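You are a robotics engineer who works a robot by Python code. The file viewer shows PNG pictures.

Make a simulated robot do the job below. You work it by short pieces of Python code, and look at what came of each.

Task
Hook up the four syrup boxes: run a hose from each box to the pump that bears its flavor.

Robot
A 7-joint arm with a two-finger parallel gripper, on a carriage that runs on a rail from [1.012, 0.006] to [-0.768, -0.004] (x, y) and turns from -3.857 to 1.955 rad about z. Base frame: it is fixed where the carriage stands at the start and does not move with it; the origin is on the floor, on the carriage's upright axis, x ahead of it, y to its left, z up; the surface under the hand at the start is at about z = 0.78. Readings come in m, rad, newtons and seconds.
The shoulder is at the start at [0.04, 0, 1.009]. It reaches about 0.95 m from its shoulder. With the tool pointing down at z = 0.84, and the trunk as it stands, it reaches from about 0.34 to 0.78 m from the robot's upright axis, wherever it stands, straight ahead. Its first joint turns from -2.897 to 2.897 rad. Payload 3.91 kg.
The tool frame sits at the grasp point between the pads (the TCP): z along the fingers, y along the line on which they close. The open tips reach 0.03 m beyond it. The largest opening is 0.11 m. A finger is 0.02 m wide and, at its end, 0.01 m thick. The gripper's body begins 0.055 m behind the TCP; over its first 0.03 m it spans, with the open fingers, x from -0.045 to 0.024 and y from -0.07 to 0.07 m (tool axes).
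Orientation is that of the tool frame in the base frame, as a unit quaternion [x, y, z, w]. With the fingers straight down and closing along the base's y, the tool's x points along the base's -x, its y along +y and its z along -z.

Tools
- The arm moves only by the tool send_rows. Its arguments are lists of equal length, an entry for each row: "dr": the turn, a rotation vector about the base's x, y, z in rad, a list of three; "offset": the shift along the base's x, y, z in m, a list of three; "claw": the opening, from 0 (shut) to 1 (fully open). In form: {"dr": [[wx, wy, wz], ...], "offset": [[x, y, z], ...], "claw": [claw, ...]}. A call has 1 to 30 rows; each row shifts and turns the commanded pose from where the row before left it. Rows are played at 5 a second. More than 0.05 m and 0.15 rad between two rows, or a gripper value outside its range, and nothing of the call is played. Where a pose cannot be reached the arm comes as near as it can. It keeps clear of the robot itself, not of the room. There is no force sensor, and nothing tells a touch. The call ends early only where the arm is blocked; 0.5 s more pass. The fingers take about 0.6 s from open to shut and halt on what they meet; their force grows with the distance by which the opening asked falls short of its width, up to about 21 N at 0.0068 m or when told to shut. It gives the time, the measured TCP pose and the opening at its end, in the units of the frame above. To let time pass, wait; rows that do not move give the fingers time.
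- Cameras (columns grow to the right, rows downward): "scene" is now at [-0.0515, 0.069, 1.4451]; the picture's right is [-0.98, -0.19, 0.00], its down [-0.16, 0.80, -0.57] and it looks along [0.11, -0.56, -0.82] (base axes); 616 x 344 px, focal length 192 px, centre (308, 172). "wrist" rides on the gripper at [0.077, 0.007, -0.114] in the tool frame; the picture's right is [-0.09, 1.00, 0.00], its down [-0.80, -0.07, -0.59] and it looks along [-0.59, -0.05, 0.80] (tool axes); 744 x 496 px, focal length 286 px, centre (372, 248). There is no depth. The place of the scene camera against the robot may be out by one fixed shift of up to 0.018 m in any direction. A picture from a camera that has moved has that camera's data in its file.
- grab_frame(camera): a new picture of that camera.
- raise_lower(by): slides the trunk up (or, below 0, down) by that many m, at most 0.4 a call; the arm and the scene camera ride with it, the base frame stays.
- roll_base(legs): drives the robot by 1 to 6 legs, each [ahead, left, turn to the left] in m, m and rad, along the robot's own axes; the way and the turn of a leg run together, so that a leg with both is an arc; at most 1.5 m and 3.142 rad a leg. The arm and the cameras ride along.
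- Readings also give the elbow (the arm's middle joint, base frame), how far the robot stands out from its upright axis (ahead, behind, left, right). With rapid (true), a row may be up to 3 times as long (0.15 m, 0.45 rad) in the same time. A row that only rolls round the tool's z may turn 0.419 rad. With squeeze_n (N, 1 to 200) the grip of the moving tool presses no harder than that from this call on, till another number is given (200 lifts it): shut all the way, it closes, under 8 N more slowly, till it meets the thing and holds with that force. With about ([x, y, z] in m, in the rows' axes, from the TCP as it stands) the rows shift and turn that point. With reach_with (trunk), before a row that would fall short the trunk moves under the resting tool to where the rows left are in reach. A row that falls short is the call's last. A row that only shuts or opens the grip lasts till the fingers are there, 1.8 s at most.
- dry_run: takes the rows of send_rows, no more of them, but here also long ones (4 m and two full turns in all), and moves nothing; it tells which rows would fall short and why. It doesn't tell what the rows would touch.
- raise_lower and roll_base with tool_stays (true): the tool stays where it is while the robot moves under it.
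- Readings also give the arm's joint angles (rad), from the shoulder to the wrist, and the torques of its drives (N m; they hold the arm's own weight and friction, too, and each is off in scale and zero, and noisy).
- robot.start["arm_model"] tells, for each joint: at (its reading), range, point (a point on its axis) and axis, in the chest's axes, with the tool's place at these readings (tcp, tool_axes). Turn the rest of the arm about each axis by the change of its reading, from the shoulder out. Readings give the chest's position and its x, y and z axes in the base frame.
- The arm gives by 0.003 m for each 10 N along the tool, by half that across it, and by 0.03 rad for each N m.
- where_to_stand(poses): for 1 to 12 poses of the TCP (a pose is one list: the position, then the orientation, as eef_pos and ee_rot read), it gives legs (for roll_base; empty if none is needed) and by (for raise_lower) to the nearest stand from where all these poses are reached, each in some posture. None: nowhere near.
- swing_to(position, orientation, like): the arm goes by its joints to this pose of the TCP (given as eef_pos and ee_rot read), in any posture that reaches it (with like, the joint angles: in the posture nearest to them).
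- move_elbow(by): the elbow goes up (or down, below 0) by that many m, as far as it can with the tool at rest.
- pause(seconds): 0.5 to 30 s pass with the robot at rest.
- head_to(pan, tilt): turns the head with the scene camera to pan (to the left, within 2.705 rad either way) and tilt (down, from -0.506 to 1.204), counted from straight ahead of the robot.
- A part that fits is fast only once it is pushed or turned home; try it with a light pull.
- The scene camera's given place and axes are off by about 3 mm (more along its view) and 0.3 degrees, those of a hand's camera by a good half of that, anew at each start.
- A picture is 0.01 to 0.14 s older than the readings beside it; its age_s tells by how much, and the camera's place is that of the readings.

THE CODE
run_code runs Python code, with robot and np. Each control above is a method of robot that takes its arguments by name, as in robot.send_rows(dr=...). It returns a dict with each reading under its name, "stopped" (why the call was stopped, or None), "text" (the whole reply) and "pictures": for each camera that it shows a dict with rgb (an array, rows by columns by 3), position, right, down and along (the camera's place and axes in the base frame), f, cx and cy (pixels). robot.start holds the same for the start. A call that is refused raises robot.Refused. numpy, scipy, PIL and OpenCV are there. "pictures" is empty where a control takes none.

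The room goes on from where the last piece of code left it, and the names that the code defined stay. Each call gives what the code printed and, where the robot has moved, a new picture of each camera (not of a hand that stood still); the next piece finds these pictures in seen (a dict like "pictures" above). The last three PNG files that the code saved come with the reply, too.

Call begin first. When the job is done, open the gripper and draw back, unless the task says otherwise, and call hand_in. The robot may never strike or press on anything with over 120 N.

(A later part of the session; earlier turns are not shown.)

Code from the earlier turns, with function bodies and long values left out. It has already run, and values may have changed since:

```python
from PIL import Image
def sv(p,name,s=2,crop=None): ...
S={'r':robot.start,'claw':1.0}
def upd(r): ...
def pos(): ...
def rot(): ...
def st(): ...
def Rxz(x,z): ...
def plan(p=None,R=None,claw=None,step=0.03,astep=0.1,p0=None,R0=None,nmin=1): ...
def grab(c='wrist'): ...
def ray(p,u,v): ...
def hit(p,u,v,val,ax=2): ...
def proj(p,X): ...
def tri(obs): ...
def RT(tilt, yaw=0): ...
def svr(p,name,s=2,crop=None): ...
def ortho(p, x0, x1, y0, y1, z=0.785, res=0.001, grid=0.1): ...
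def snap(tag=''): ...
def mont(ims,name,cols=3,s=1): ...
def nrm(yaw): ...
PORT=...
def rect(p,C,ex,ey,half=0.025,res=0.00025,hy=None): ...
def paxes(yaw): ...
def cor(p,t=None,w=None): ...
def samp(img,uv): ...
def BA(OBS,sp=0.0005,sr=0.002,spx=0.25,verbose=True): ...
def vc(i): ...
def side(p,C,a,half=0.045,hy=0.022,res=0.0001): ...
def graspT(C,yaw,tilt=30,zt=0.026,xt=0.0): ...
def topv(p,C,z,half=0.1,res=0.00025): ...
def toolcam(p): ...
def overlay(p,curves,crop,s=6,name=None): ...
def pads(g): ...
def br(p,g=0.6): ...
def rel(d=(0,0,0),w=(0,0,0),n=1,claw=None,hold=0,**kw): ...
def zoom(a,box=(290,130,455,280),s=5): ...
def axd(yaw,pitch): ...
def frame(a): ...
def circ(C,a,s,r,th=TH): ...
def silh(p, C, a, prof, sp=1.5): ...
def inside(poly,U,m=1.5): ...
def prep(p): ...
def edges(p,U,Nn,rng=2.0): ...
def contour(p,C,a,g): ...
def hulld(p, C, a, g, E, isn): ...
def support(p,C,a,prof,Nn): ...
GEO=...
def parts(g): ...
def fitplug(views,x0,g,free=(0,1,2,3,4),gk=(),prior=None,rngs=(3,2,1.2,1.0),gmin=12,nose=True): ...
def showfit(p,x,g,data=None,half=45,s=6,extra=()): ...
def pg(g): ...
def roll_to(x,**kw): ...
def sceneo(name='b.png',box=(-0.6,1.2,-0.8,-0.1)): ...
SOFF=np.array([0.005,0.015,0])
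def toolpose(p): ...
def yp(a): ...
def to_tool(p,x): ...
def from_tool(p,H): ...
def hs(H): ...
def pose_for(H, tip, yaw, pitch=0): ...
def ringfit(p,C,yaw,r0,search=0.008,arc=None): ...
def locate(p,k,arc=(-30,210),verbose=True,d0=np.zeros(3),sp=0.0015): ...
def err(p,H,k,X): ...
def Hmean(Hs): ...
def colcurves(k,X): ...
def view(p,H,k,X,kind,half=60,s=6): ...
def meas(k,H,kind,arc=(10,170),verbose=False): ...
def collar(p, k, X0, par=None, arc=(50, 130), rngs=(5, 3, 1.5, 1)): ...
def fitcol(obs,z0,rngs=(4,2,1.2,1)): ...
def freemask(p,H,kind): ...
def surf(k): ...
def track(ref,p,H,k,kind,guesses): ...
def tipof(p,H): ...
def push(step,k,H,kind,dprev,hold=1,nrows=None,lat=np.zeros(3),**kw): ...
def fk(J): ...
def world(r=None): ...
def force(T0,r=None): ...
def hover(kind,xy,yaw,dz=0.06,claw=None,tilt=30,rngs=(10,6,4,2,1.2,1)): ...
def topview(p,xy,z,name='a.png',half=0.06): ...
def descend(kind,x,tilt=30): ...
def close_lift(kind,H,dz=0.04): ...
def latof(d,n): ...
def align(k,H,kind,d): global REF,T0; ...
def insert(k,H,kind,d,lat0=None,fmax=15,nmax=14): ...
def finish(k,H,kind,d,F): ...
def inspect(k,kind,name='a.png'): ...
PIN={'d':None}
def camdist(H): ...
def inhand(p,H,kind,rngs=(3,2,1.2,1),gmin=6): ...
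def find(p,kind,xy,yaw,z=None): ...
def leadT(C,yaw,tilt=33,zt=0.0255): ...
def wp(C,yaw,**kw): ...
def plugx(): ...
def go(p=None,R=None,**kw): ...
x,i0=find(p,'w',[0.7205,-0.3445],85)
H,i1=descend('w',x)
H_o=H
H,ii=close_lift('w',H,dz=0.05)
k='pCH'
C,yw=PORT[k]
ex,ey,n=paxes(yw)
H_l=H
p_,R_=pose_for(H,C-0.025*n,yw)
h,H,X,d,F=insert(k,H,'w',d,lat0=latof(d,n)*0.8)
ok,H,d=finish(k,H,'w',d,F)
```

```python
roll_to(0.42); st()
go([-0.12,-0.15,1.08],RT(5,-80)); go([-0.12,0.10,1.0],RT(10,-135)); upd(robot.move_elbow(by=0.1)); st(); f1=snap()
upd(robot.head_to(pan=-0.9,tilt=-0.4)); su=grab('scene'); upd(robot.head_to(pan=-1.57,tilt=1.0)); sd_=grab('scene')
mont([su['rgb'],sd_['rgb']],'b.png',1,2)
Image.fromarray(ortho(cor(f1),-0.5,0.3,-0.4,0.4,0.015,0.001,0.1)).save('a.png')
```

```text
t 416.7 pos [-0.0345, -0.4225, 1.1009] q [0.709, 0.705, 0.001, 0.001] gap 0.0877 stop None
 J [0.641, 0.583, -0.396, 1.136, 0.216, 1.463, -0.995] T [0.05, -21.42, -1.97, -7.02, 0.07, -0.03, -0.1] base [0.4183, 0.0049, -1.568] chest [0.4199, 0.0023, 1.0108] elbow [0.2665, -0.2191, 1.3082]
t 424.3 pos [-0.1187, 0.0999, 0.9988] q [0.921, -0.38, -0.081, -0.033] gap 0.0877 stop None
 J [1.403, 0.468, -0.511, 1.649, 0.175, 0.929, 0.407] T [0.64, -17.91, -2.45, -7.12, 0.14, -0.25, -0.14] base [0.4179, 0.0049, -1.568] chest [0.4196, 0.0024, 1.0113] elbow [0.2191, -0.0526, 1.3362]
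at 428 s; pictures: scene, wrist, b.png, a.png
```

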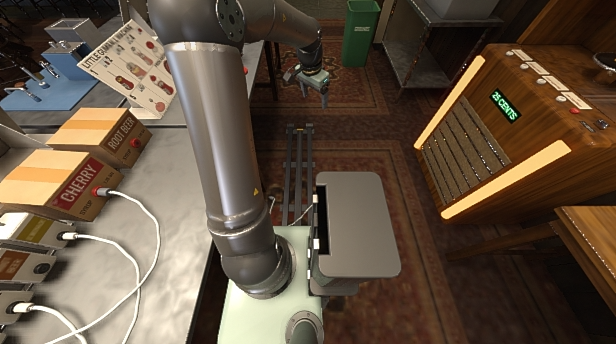

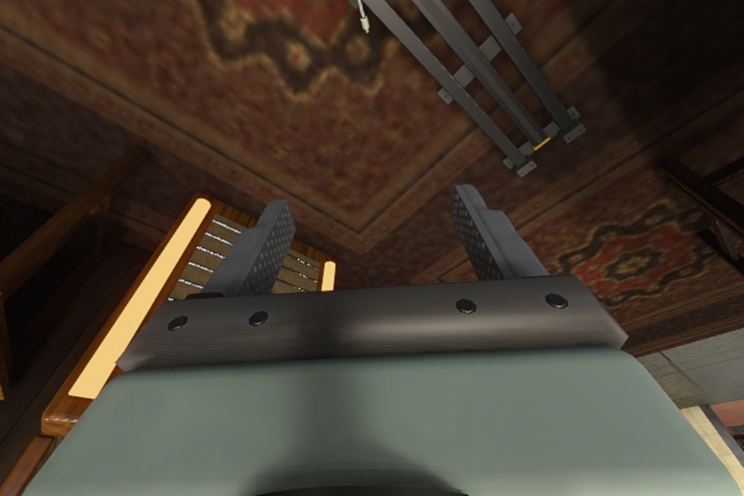

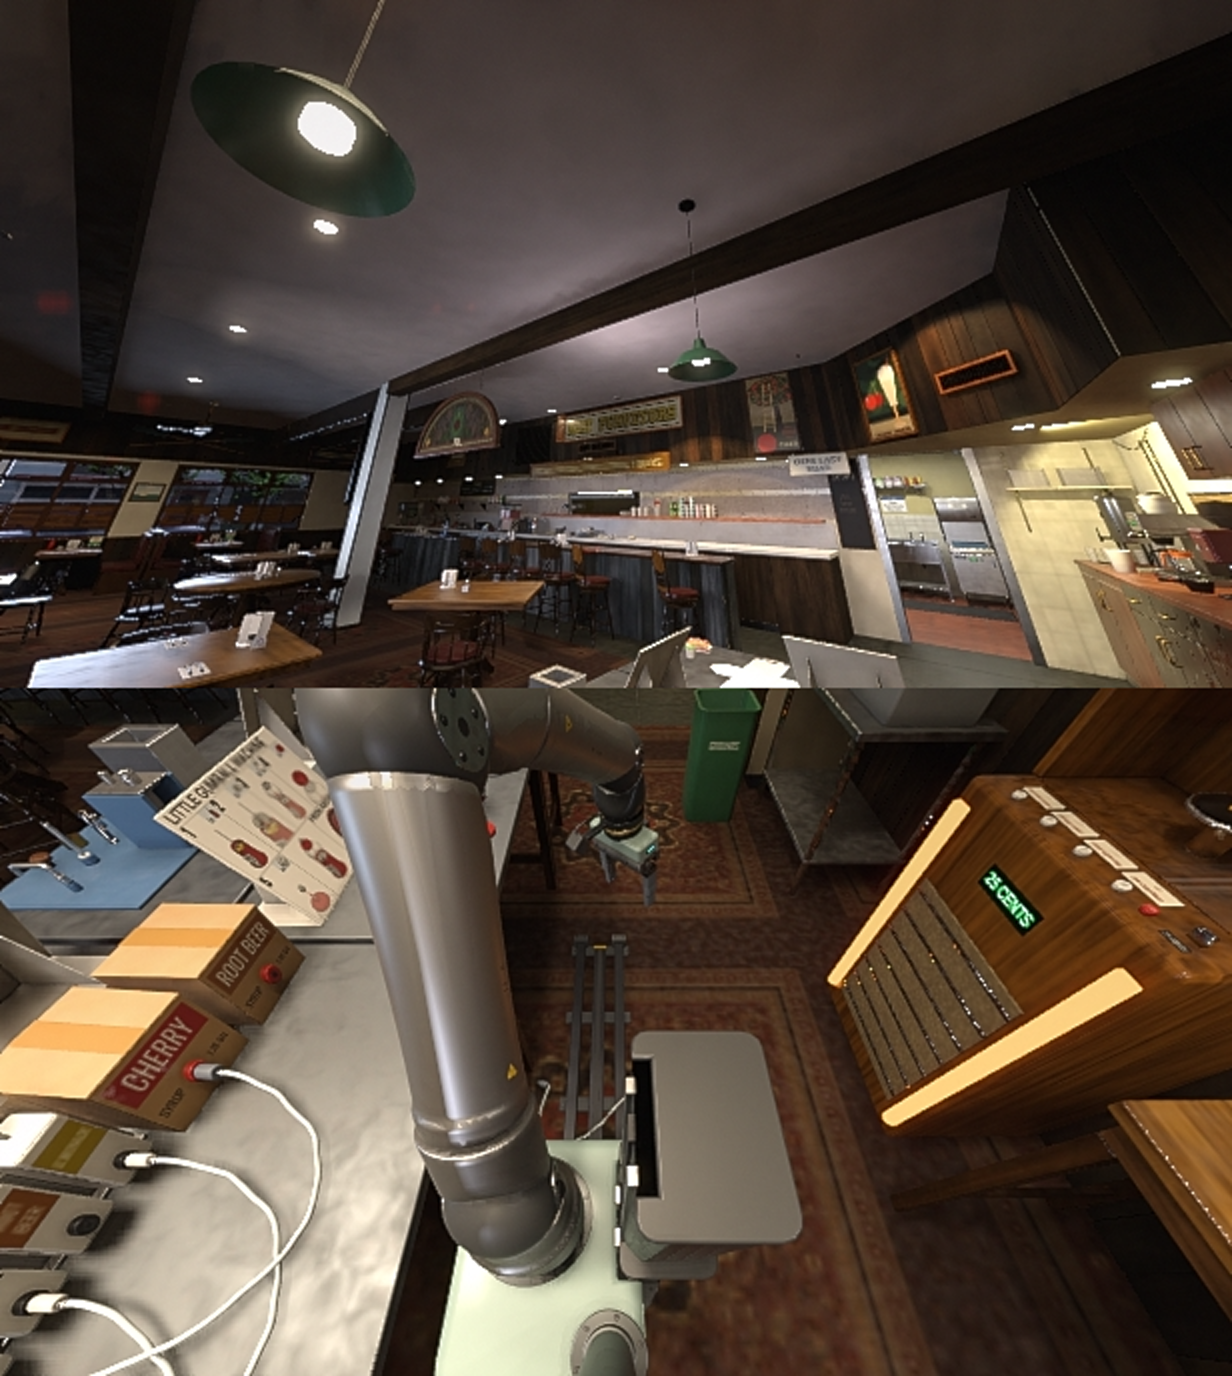

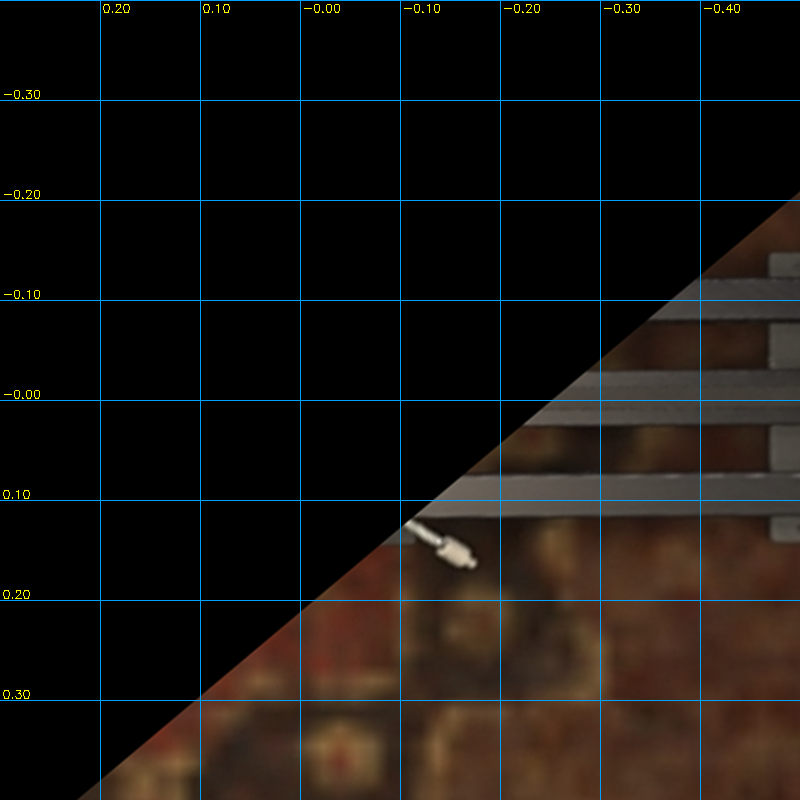

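```python
r=upd(robot.raise_lower(by=-0.25)); st()
upd(robot.head_to(pan=-0.9,tilt=-0.45)); su2=grab('scene'); upd(robot.head_to(pan=-1.57,tilt=1.0))
r=upd(robot.raise_lower(by=-0.19)); st()
go([-0.12,0.12,0.40],RT(5,-123)); st(); f2=snap()
go([-0.13,0.135,0.22],RT(15,-123)); st(); f3=snap()
sv(su2,'b.png',2)
Image.fromarray(ortho(cor(f3),-0.3,0.0,0.02,0.27,0.012,0.0003,0.02)).save('a.png')
```

```text
t 431.8 pos [-0.1194, 0.099, 0.7498] q [0.921, -0.38, -0.081, -0.033] gap 0.0877 stop None
 J [1.405, 0.469, -0.513, 1.649, 0.178, 0.925, 0.405] T [0.46, -18.09, -2.08, -6.49, 0.14, -0.26, -0.13] base [0.4179, 0.0049, -1.568] chest [0.4194, 0.0024, 0.7624] elbow [0.2188, -0.0529, 1.0863]
t 438.6 pos [-0.1195, 0.1003, 0.5594] q [0.921, -0.38, -0.081, -0.033] gap 0.0877 stop None
 J [1.403, 0.469, -0.513, 1.648, 0.176, 0.929, 0.405] T [0.33, -18.11, -2.0, -6.56, 0.1, -0.26, -0.12] base [0.4179, 0.0049, -1.568] chest [0.4188, 0.0028, 0.5716] elbow [0.2177, -0.0513, 0.8948]
t 440.2 pos [-0.1196, 0.1196, 0.3992] q [0.957, -0.287, -0.042, -0.011] gap 0.0877 stop None
 J [1.597, 0.717, -0.344, 1.698, 0.312, 0.693, 0.066] T [-0.24, -22.02, -1.95, -5.23, 0.19, -0.18, -0.1] base [0.4179, 0.0049, -1.568] chest [0.4189, 0.0028, 0.5716] elbow [0.1422, -0.0198, 0.8343]
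t 442.1 pos [-0.1302, 0.1357, 0.2216] q [0.951, -0.28, -0.125, -0.039] gap 0.0877 stop None
 J [1.702, 1.044, -0.194, 1.693, 0.408, 0.18, -0.03] T [0.77, -24.04, -1.56, -3.52, 0.13, -0.35, -0.15] base [0.4179, 0.0049, -1.568] chest [0.4189, 0.0028, 0.5716] elbow [0.0767, 0.0132, 0.7326]
at 442 s; pictures: scene, wrist, b.png, a.png
```

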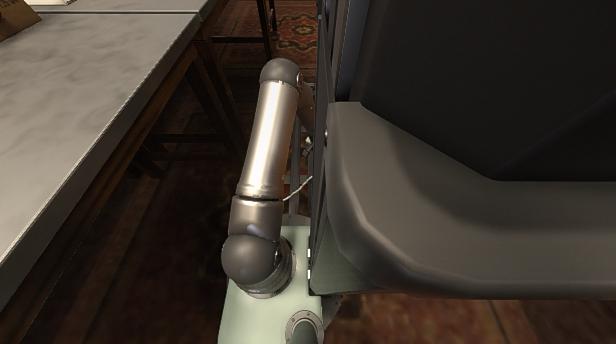

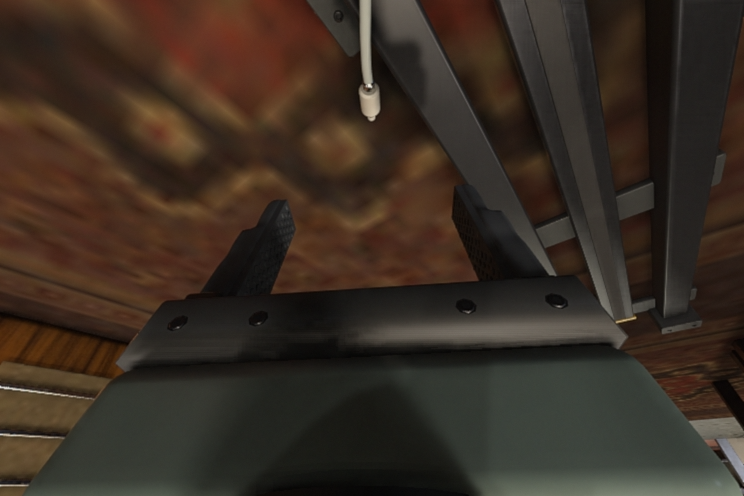

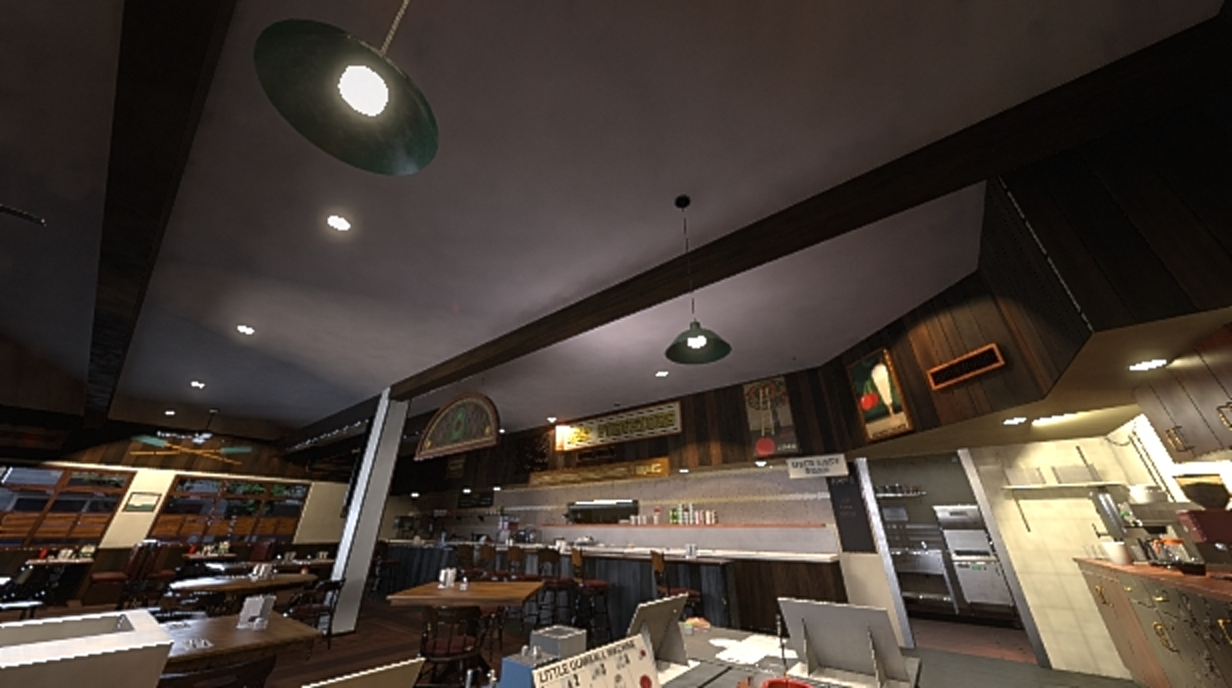

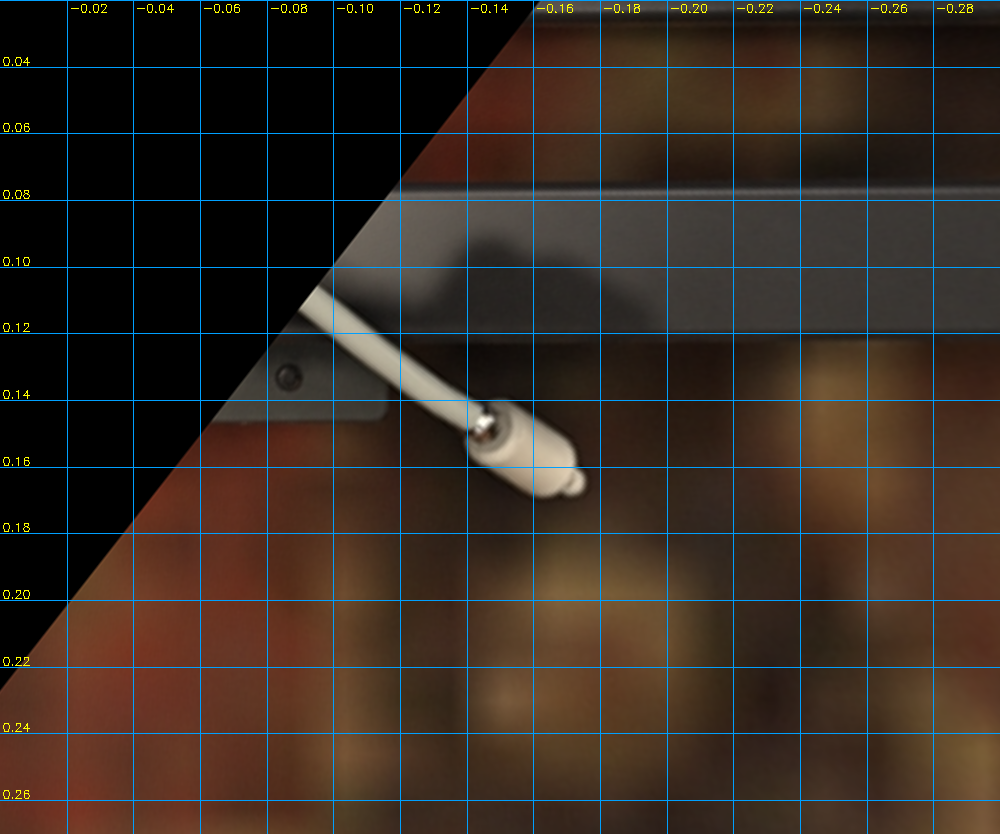

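```python
print('lamp',tri([(su,327/2,128/2),(su2,363/2,91/2)]))
go([-0.15,0.15,0.12],RT(8,-123),claw=0.036/0.11); st(); f4=snap()
vs=[cor(f3),cor(f4)]; best=None
for z0 in (0.012,0.02):
  for pt in (-15,-30):
    c0=hit(vs[0],370.3,101,z0)
    x,_,sd,rm,data=fitplug(vs,[*c0,-122,pt],GEO['w'],rngs=(8,6,4,2,1.2,1),gmin=8); nn=sum(len(d_[2]) for d_ in data); print(x,rm,nn)
    if best is None or rm/nn<best[0]: best=(rm/nn,x,data)
x=best[1]; mont([showfit(p_,x,GEO['w'],best[2],half=35,s=8) for p_ in vs],'a.png',2)
```

```text
lamp (array([ 0.4273, -0.9219,  2.4148]), [[0.0, 0.0], [-0.0, -0.0]])
t 443.3 pos [-0.15, 0.1496, 0.1197] q [0.957, -0.282, -0.066, -0.02] gap 0.0358 stop None
 J [1.751, 1.335, -0.19, 1.356, 0.403, 0.351, -0.012] T [0.56, -26.56, -1.45, -3.8, 0.16, -0.2, -0.14] base [0.4179, 0.0049, -1.568] chest [0.4189, 0.0028, 0.5716] elbow [0.047, 0.0349, 0.6228]
[  -0.1527    0.1509    0.0212 -123.8937  -29.1912] 0.11140398535686627 158
[  -0.1527    0.1509    0.0212 -123.8995  -29.2415] 0.10889265448957014 159
[  -0.1527    0.1509    0.0212 -123.8968  -29.2142] 0.10487639074871898 158
[  -0.1527    0.1509    0.0212 -123.8889  -29.2174] 0.10628343397447657 158
at 443 s; pictures: scene, wrist, a.png
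```

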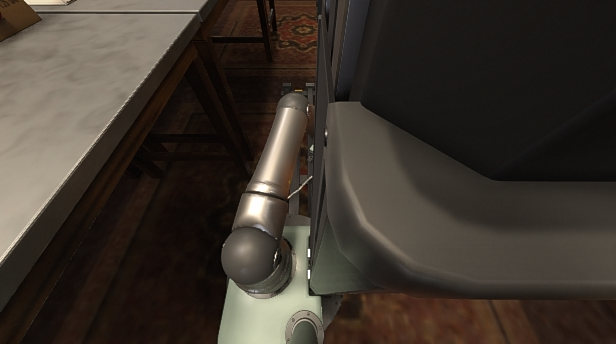

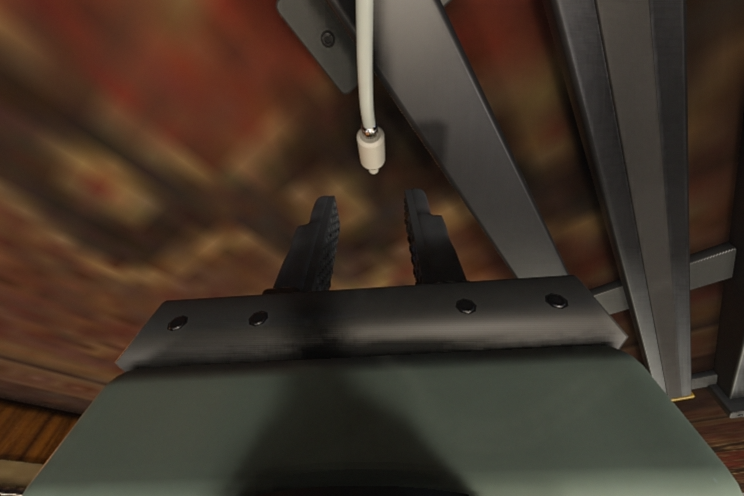

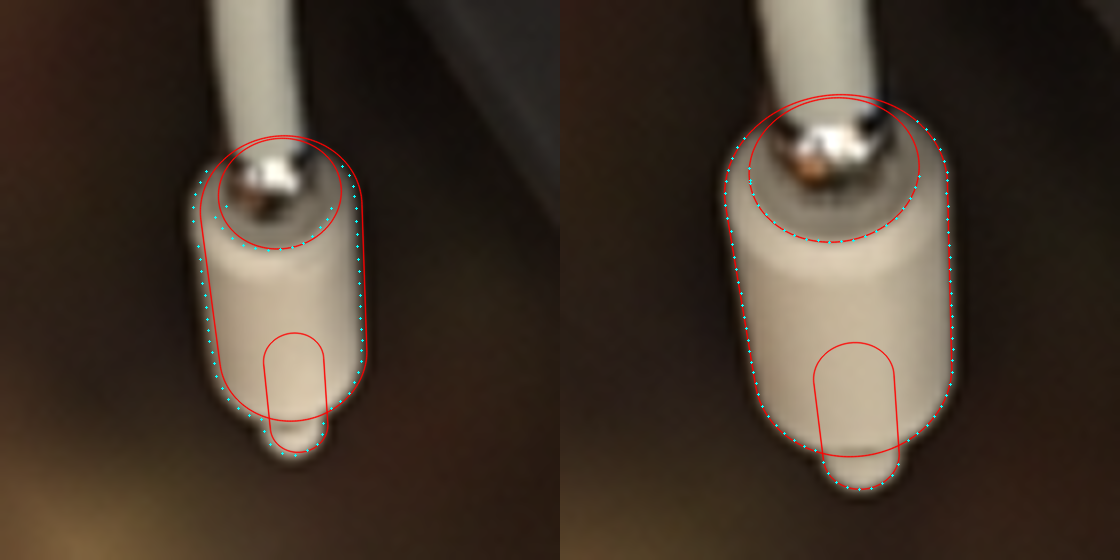

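```python
for z in (0.01,0.02,0.03,0.04,0.05):
    print(z,[hit(cor(f4),u,v,z)[1].round(4) for u,v in((400,105),(516,275))],[hit(cor(f3),u,v,z)[1].round(4) for u,v in((400,84),(450,160))])
xf=x.copy(); a=axd(xf[3],xf[4])
R_=RT(30+xf[4],xf[3]); p_=xf[:3]-0.002*a-R_.apply([0,0,0.0235]); print(p_)
go(p_+[0,0,0.02],R_,claw=0.027/0.11,step=0.015); st(); h=snap()
H,rm,i1=inhand(h,to_tool(h,xf),'w',rngs=(6,4,2,1.2,1)); print(hs(H),rm,from_tool(h,H))
mont([i1,zoom(h,(300,120,480,300),3)],'a.png',2)
```

```text
0.01 [np.float64(0.1195), np.float64(0.1175)] [np.float64(0.1224), np.float64(0.1223)]
0.02 [np.float64(0.1183), np.float64(0.1165)] [np.float64(0.1208), np.float64(0.1207)]
0.03 [np.float64(0.1171), np.float64(0.1154)] [np.float64(0.1192), np.float64(0.1191)]
0.04 [np.float64(0.116), np.float64(0.1143)] [np.float64(0.1176), np.float64(0.1176)]
0.05 [np.float64(0.1148), np.float64(0.1132)] [np.float64(0.116), np.float64(0.116)]
[-0.151   0.1497  0.0457]
t 444.6 pos [-0.1513, 0.1492, 0.0658] q [0.957, -0.29, -0.009, -0.003] gap 0.0267 stop None
 J [1.766, 1.508, -0.206, 1.119, 0.401, 0.536, 0.035] T [0.4, -27.2, -1.39, -4.05, 0.16, -0.1, -0.15] base [0.4179, 0.0049, -1.568] chest [0.4189, 0.0028, 0.5716] elbow [0.0464, 0.0442, 0.5589]
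C(mm) [-3.3   0.06 44.26] tilt 29.84 side -0.02 tip [-29.32   0.05  59.19] 0.03941635248769468 [  -0.1533    0.1505    0.0204 -123.7444  -28.8815]
at 445 s; pictures: scene, wrist, a.png
```

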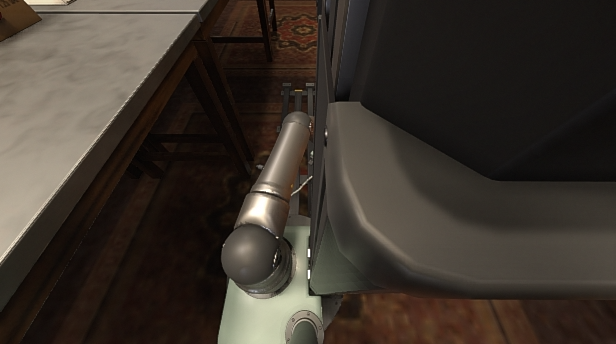

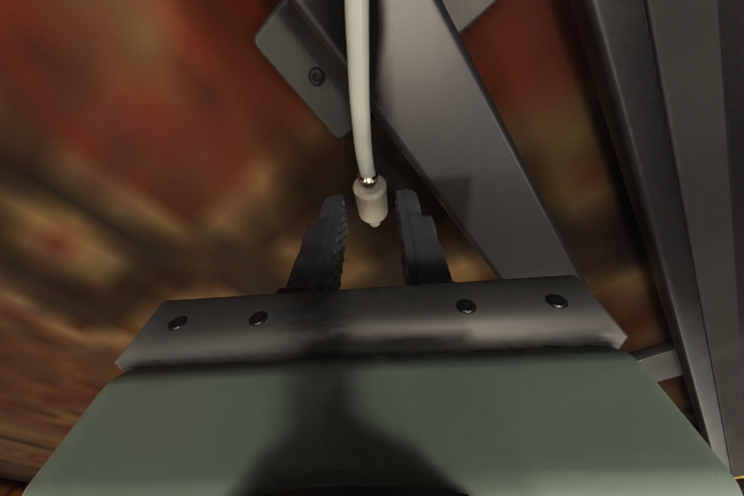

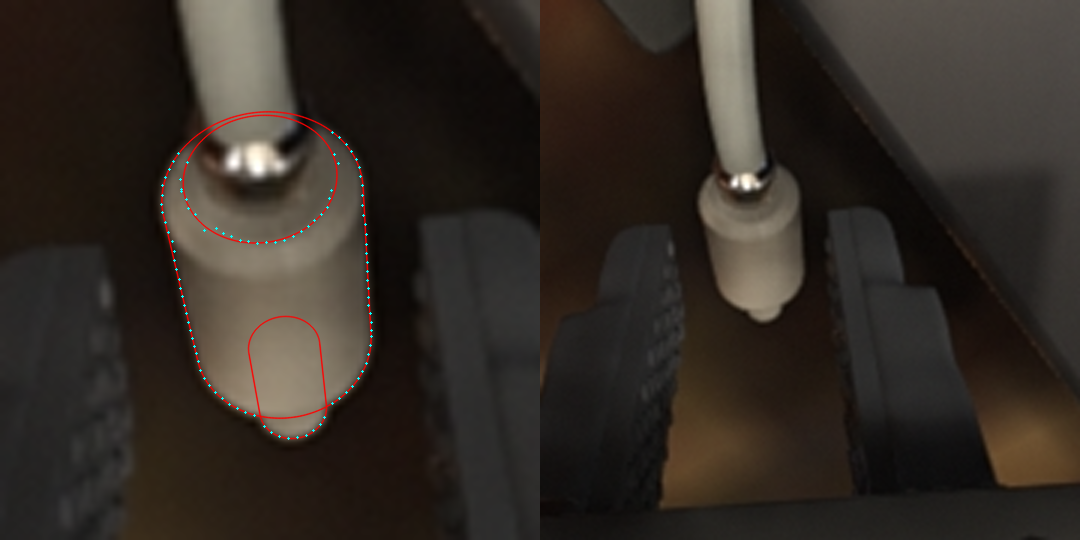

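```python
want=np.array([0,0,0.0225])+0.002*H[1]; dd=toolpose(h)[1].apply(H[0]-want); print(dd); T0=np.array(S['r']['joint torques'])
rel(dd,n=5,hold=1); st(); print('F',force(T0)); h=snap(); H,rm,i1=inhand(h,(want,H[1]),'w',rngs=(6,4,2,1.2,1)); print(hs(H),rm)
if np.linalg.norm(H[0]-want)<0.004:
    H_o=H; H,ii=close_lift('w',H,dz=0.05); H_l=H; mont([i1]+ii,'a.png',3); st()
```

```text
[-0.0016  0.001  -0.0207]
t 445.8 pos [-0.151, 0.1497, 0.044] q [0.957, -0.29, -0.009, -0.002] gap 0.0267 stop None
 J [1.773, 1.567, -0.209, 1.049, 0.401, 0.545, 0.044] T [0.27, -27.17, -1.62, -4.23, 0.14, -0.12, -0.1] base [0.4179, 0.0049, -1.568] chest [0.4189, 0.0028, 0.5715] elbow [0.0479, 0.047, 0.5357]
F [-0.0987  0.1015  0.0736]
C(mm) [-1.72  0.63 23.72] tilt 29.84 side -0.11 tip [-27.74   0.57  38.64] 0.009587453849754426
shut C(mm) [-2.07  0.2  24.65] tilt 29.74 side 0.28 tip [-28.11   0.35  39.54] rm 0.10 gap 0.0177
lift C(mm) [-2.16  0.2  25.02] tilt 29.62 side 0.48 tip [-28.24   0.46  39.84] rm 0.09
t 448.0 pos [-0.1522, 0.1501, 0.0954] q [0.957, -0.29, -0.009, -0.002] gap 0.0177 stop None
 J [1.763, 1.433, -0.208, 1.189, 0.398, 0.541, 0.028] T [-0.13, -26.39, -2.06, -4.52, 0.06, 0.07, -0.07] base [0.4179, 0.0049, -1.568] chest [0.4189, 0.0028, 0.5715] elbow [0.0458, 0.0453, 0.5899]
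at 448 s; pictures: scene, wrist, a.png
```

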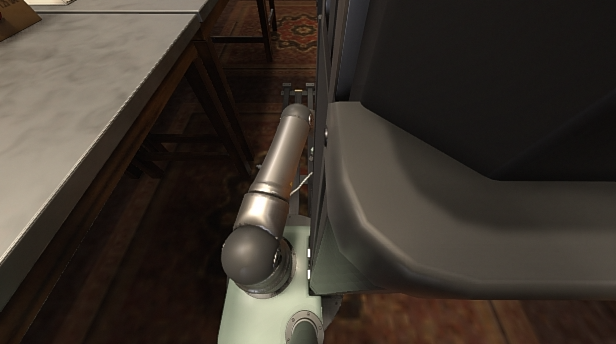

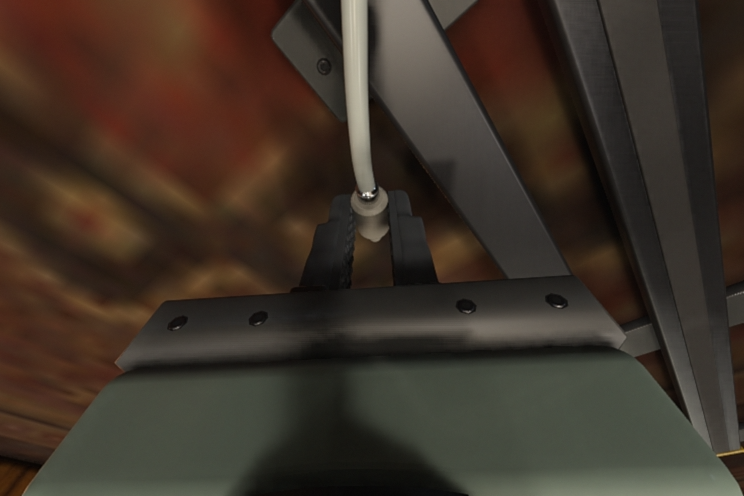

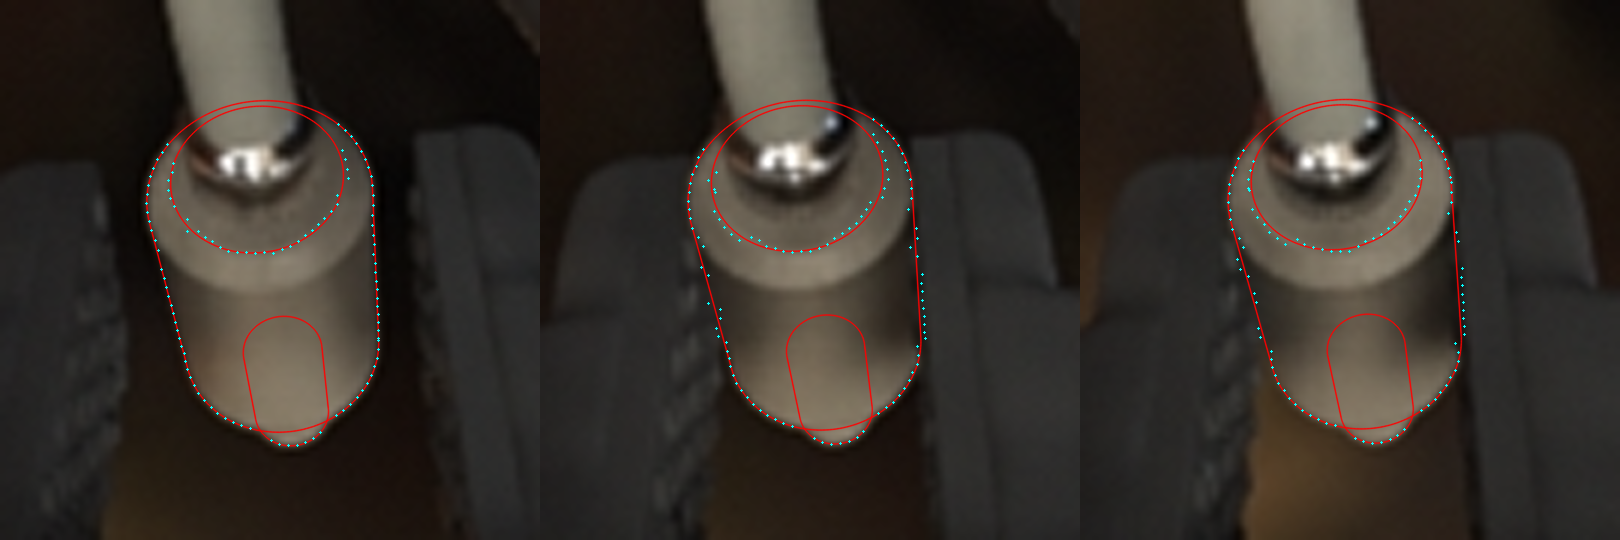

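```python
def ease(p=None,R=None,vmax=0.02,amax=0.08):
    p0,R0=pos(),rot(); d=np.zeros(3) if p is None else np.array(p)-p0; w=np.zeros(3) if R is None else (R*R0.inv()).as_rotvec()
    N_=int(max(4,np.ceil(np.linalg.norm(d)/vmax*np.pi/2),np.ceil(np.linalg.norm(w)/amax*np.pi/2))); N_=min(N_,30)
    s=np.diff((1-np.cos(np.linspace(0,np.pi,N_+1)))/2)
    kw=dict(dr=[(w*f).tolist() for f in s],offset=[(d*f).tolist() for f in s],claw=[float(S['claw'])]*N_)
    t_=robot.dry_run(**kw)['text']
    if 'every row is in reach' not in t_: print(t_); raise RuntimeError('not in reach')
    r=upd(robot.send_rows(**kw)); print('pos',r['eef_pos'],'J',r['joint angles'],'gap',r['finger_gap'],'elbow',r['elbow'],r['stopped'])
    if p is not None and np.linalg.norm(pos()-p)>0.008: raise RuntimeError('fell short')
    return r
ease([-0.13,0.09,0.25],RT(5,-124)); ease([-0.11,0.02,0.42],RT(15,-120)); sA=grab('scene'); h=snap(); H,rm,i1=inhand(h,H,'w'); print(hs(H),rm)
upd(robot.raise_lower(by=0.15)); ease([-0.13,-0.04,0.62],RT(20,-115)); sB=grab('scene'); h=snap(); H,rm,i1=inhand(h,H,'w'); print(hs(H),rm)
mont([sA['rgb'],sB['rgb']],'a.png',1,2)
```

```text
pos [-0.1304, 0.0894, 0.2493] J [1.602, 1.009, -0.253, 1.637, 0.4, 0.468, 0.082] gap 0.0177 elbow [0.0788, -0.0173, 0.7435] None
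pos [-0.1098, 0.0205, 0.4197] J [1.292, 0.592, -0.438, 1.92, 0.298, 0.456, 0.215] gap 0.0177 elbow [0.1843, -0.0895, 0.8677] None
C(mm) [-2.35  0.11 25.42] tilt 29.21 side 0.09 tip [-28.54   0.16  40.06] 0.09984885533812082
pos [-0.1308, -0.0395, 0.6195] J [1.096, 0.524, -0.518, 1.888, 0.183, 0.478, 0.337] gap 0.0177 elbow [0.2151, -0.1208, 1.0329] None
C(mm) [-2.11  0.15 24.8 ] tilt 29.63 side 0.05 tip [-28.19   0.18  39.64] 0.10528295766664418
at 459 s; pictures: scene, wrist, a.png
```

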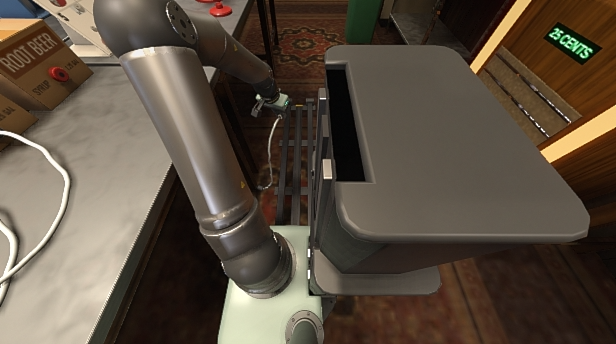

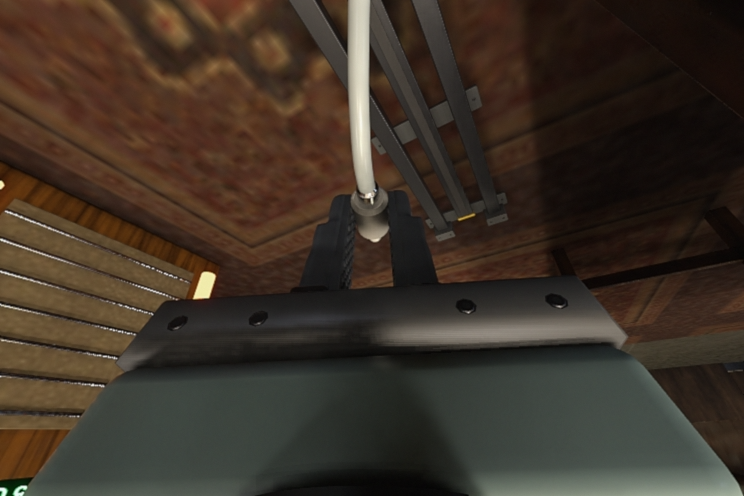

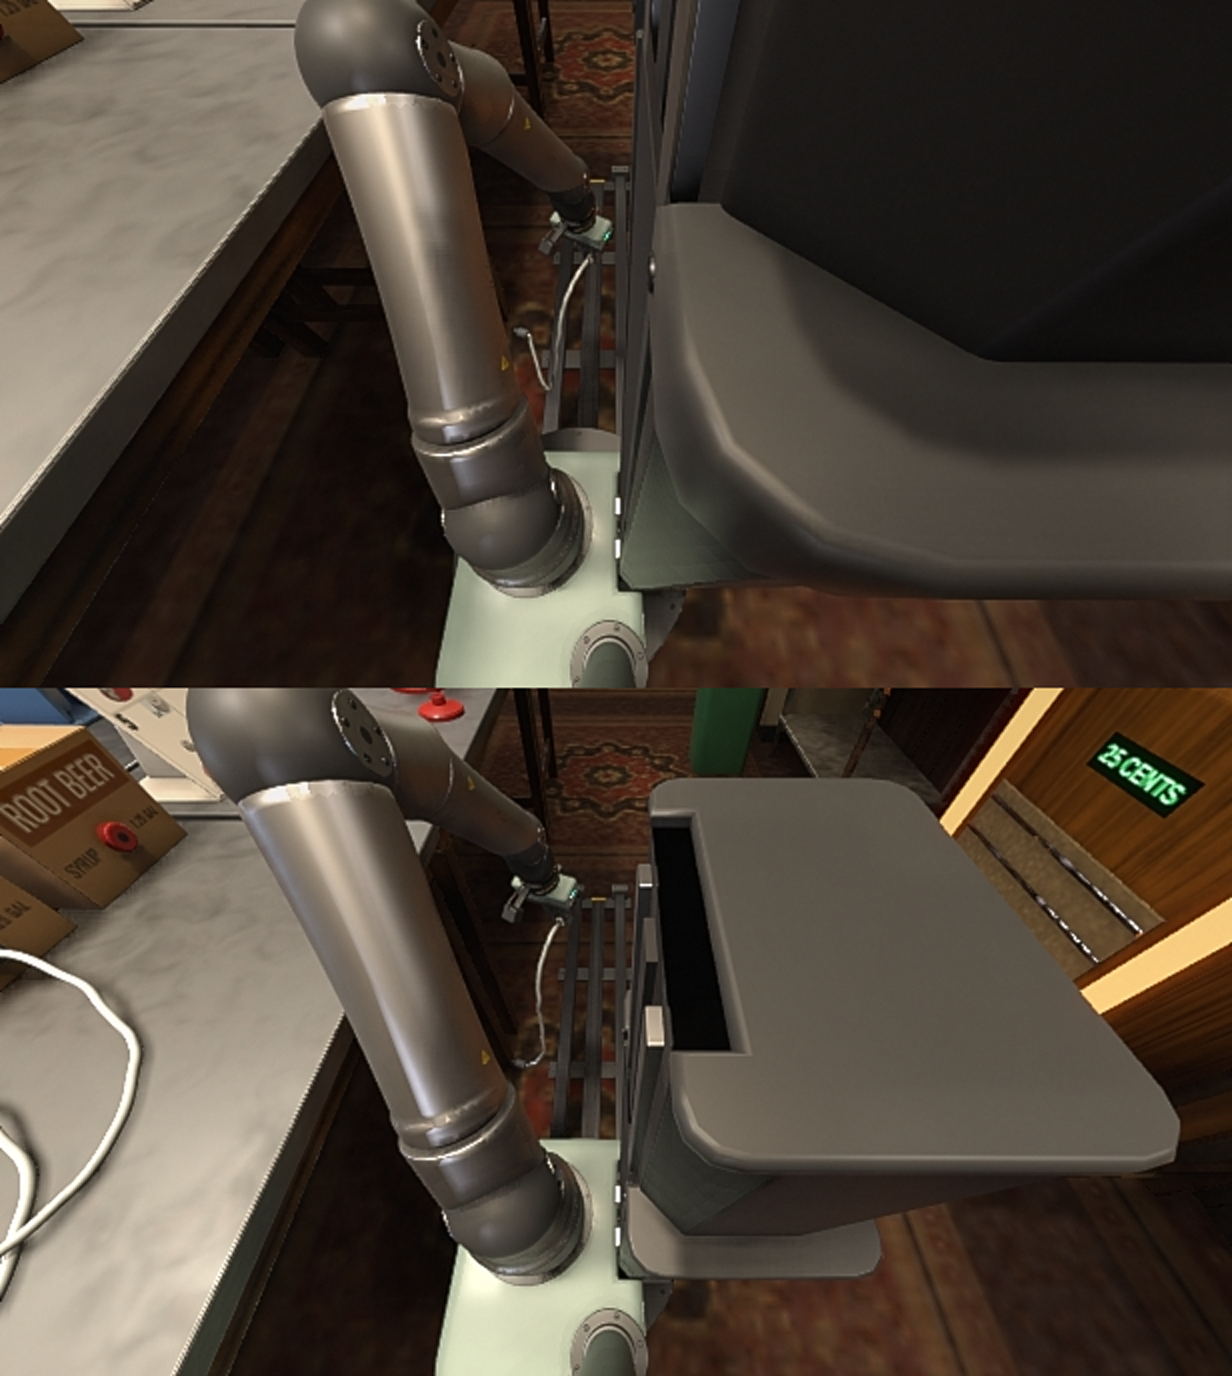

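```python
upd(robot.raise_lower(by=0.2)); upd(robot.raise_lower(by=0.21)); st(); upd(robot.pause(seconds=1)); sA=grab('scene')
ease([-0.13,-0.04,1.3],RT(50,-100)); h=snap(); H,rm,i1=inhand(h,H,'w'); print(hs(H),rm)
upd(robot.head_to(pan=-1.4,tilt=0.5))
ease([-0.13,-0.04,1.62],RT(80,-88)); upd(robot.pause(seconds=2)); h=snap(); H,rm,i1=inhand(h,H,'w'); print(hs(H),rm); sB=grab('scene')
mont([sA['rgb'],sB['rgb']],'a.png',1,2)
```

```text
t 465.3 pos [-0.1304, -0.0387, 1.0285] q [0.962, -0.21, -0.172, -0.04] gap 0.0177 stop None
 J [1.101, 0.524, -0.511, 1.888, 0.176, 0.476, 0.344] T [-0.21, -18.97, -2.83, -6.22, 0.02, -0.3, -0.08] base [0.4179, 0.0049, -1.568] chest [0.4179, 0.0033, 1.1287] elbow [0.2167, -0.1187, 1.4419]
pos [-0.1314, -0.0398, 1.3005] J [0.7, 0.017, -0.806, 1.873, -0.424, 0.436, 0.555] gap 0.0177 elbow [0.3768, -0.0484, 1.5095] None
C(mm) [-5.23 -0.37 29.48] tilt 28.95 side 0.72 tip [-31.48   0.    44.  ] 0.10487428713596006
pos [-0.128, -0.0408, 1.6213] J [0.508, -0.11, -0.939, 1.316, -0.222, 0.503, 0.122] gap 0.0177 elbow [0.4022, -0.0054, 1.509] None
C(mm) [-3.11  0.12 25.96] tilt 30.01 side -0.20 tip [-29.09   0.01  40.97] 0.14429225130735537
at 481 s; pictures: scene, wrist, a.png
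```

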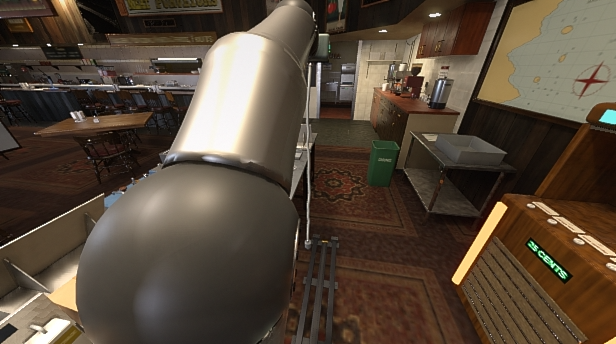

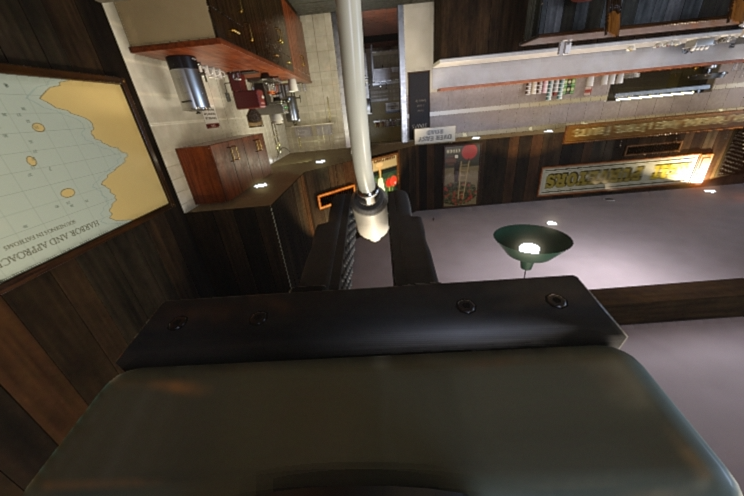

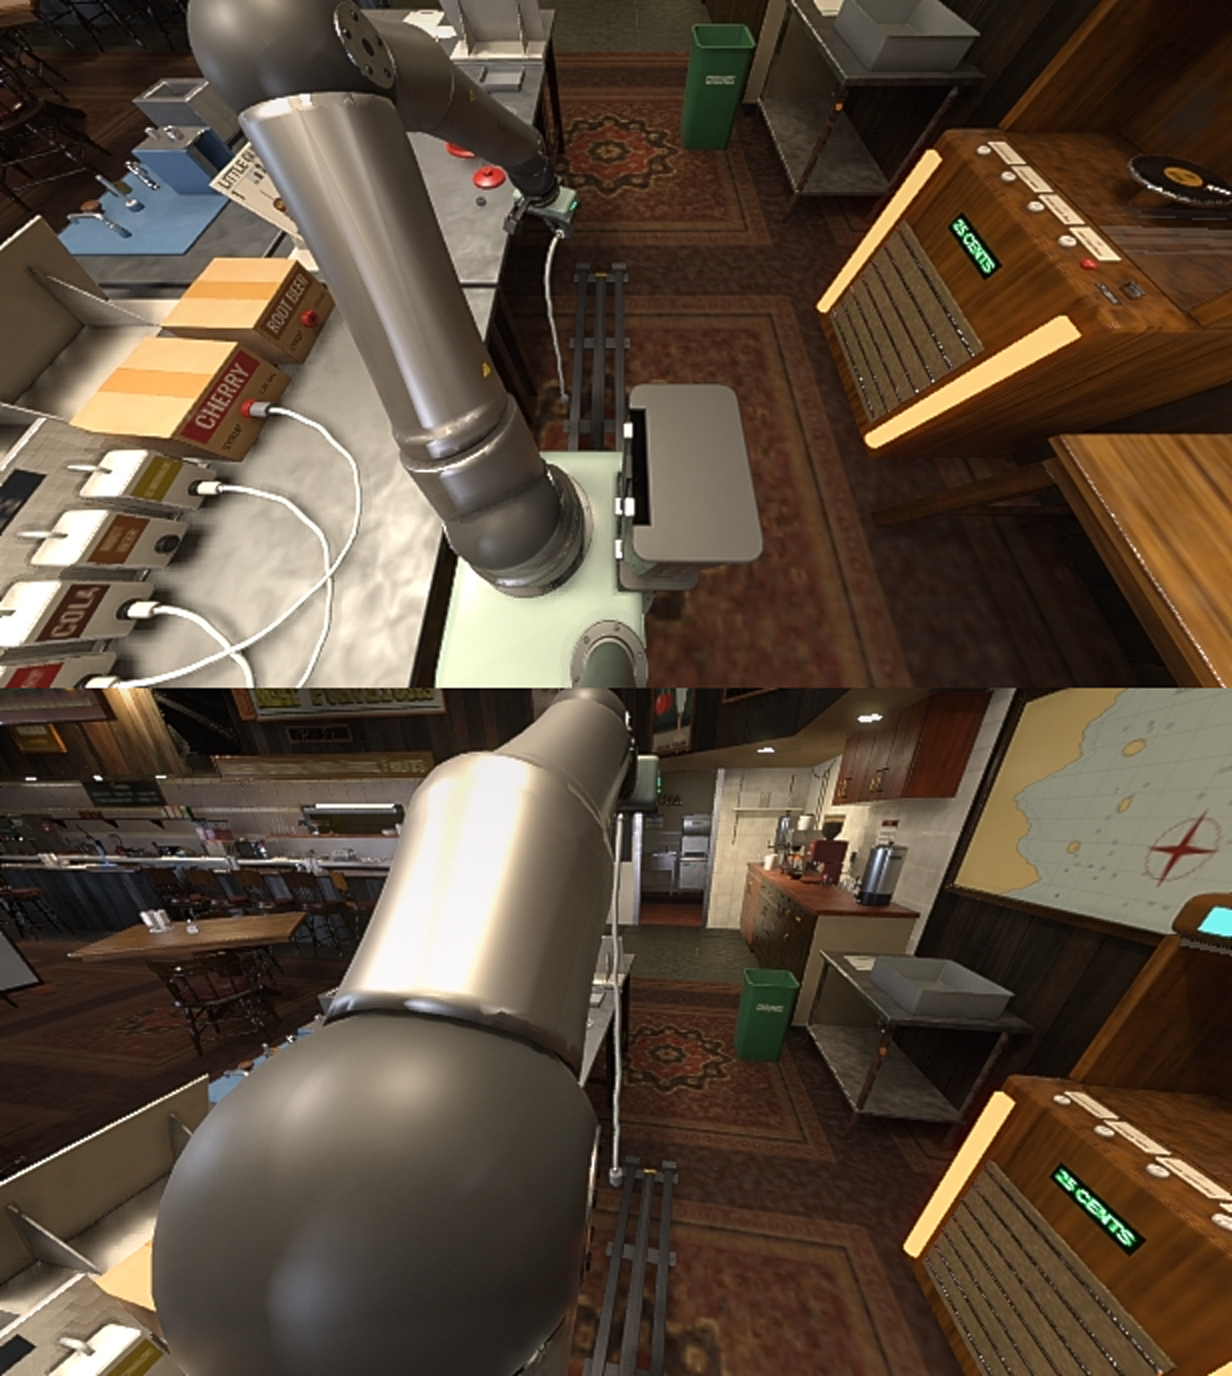

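```python
ease([-0.12,-0.22,1.63],RT(80,-72),vmax=0.015); ease([-0.10,-0.42,1.63],RT(80,-50),vmax=0.015)
roll_to(0.1,tool_stays=True); st()
ease([-0.10,-0.45,1.63],RT(80,-10),vmax=0.015)
upd(robot.head_to(pan=-0.3,tilt=0.7)); sv(grab('scene'),'a.png',2)
```

```text
pos [-0.1223, -0.2218, 1.6293] J [0.391, 0.012, -0.866, 1.222, 0.009, 0.513, 0.007] gap 0.0177 elbow [0.3799, -0.0536, 1.5086] None
pos [-0.0979, -0.4179, 1.6306] J [0.546, 0.267, -0.635, 0.937, 0.557, 0.625, -0.358] gap 0.0177 elbow [0.3319, -0.1372, 1.4907] None
t 496.3 pos [-0.0975, -0.4177, 1.6301] q [0.72, 0.263, -0.604, 0.221] gap 0.0177 stop None
 J [0.082, -0.29, -0.063, 1.506, -1.018, 0.883, 0.929] T [0.37, -5.54, 0.78, -7.27, -0.67, -0.87, -0.07] base [0.1042, 0.0014, -1.565] chest [0.1009, 0.0014, 1.1307] elbow [0.1049, 0.0331, 1.5036]
pos [-0.1008, -0.4521, 1.6293] J [-0.644, -0.443, -0.73, 1.471, -0.333, 0.595, 0.014] gap 0.0177 elbow [-0.0007, 0.0559, 1.4828] None
at 501 s; pictures: scene, wrist, a.png
```

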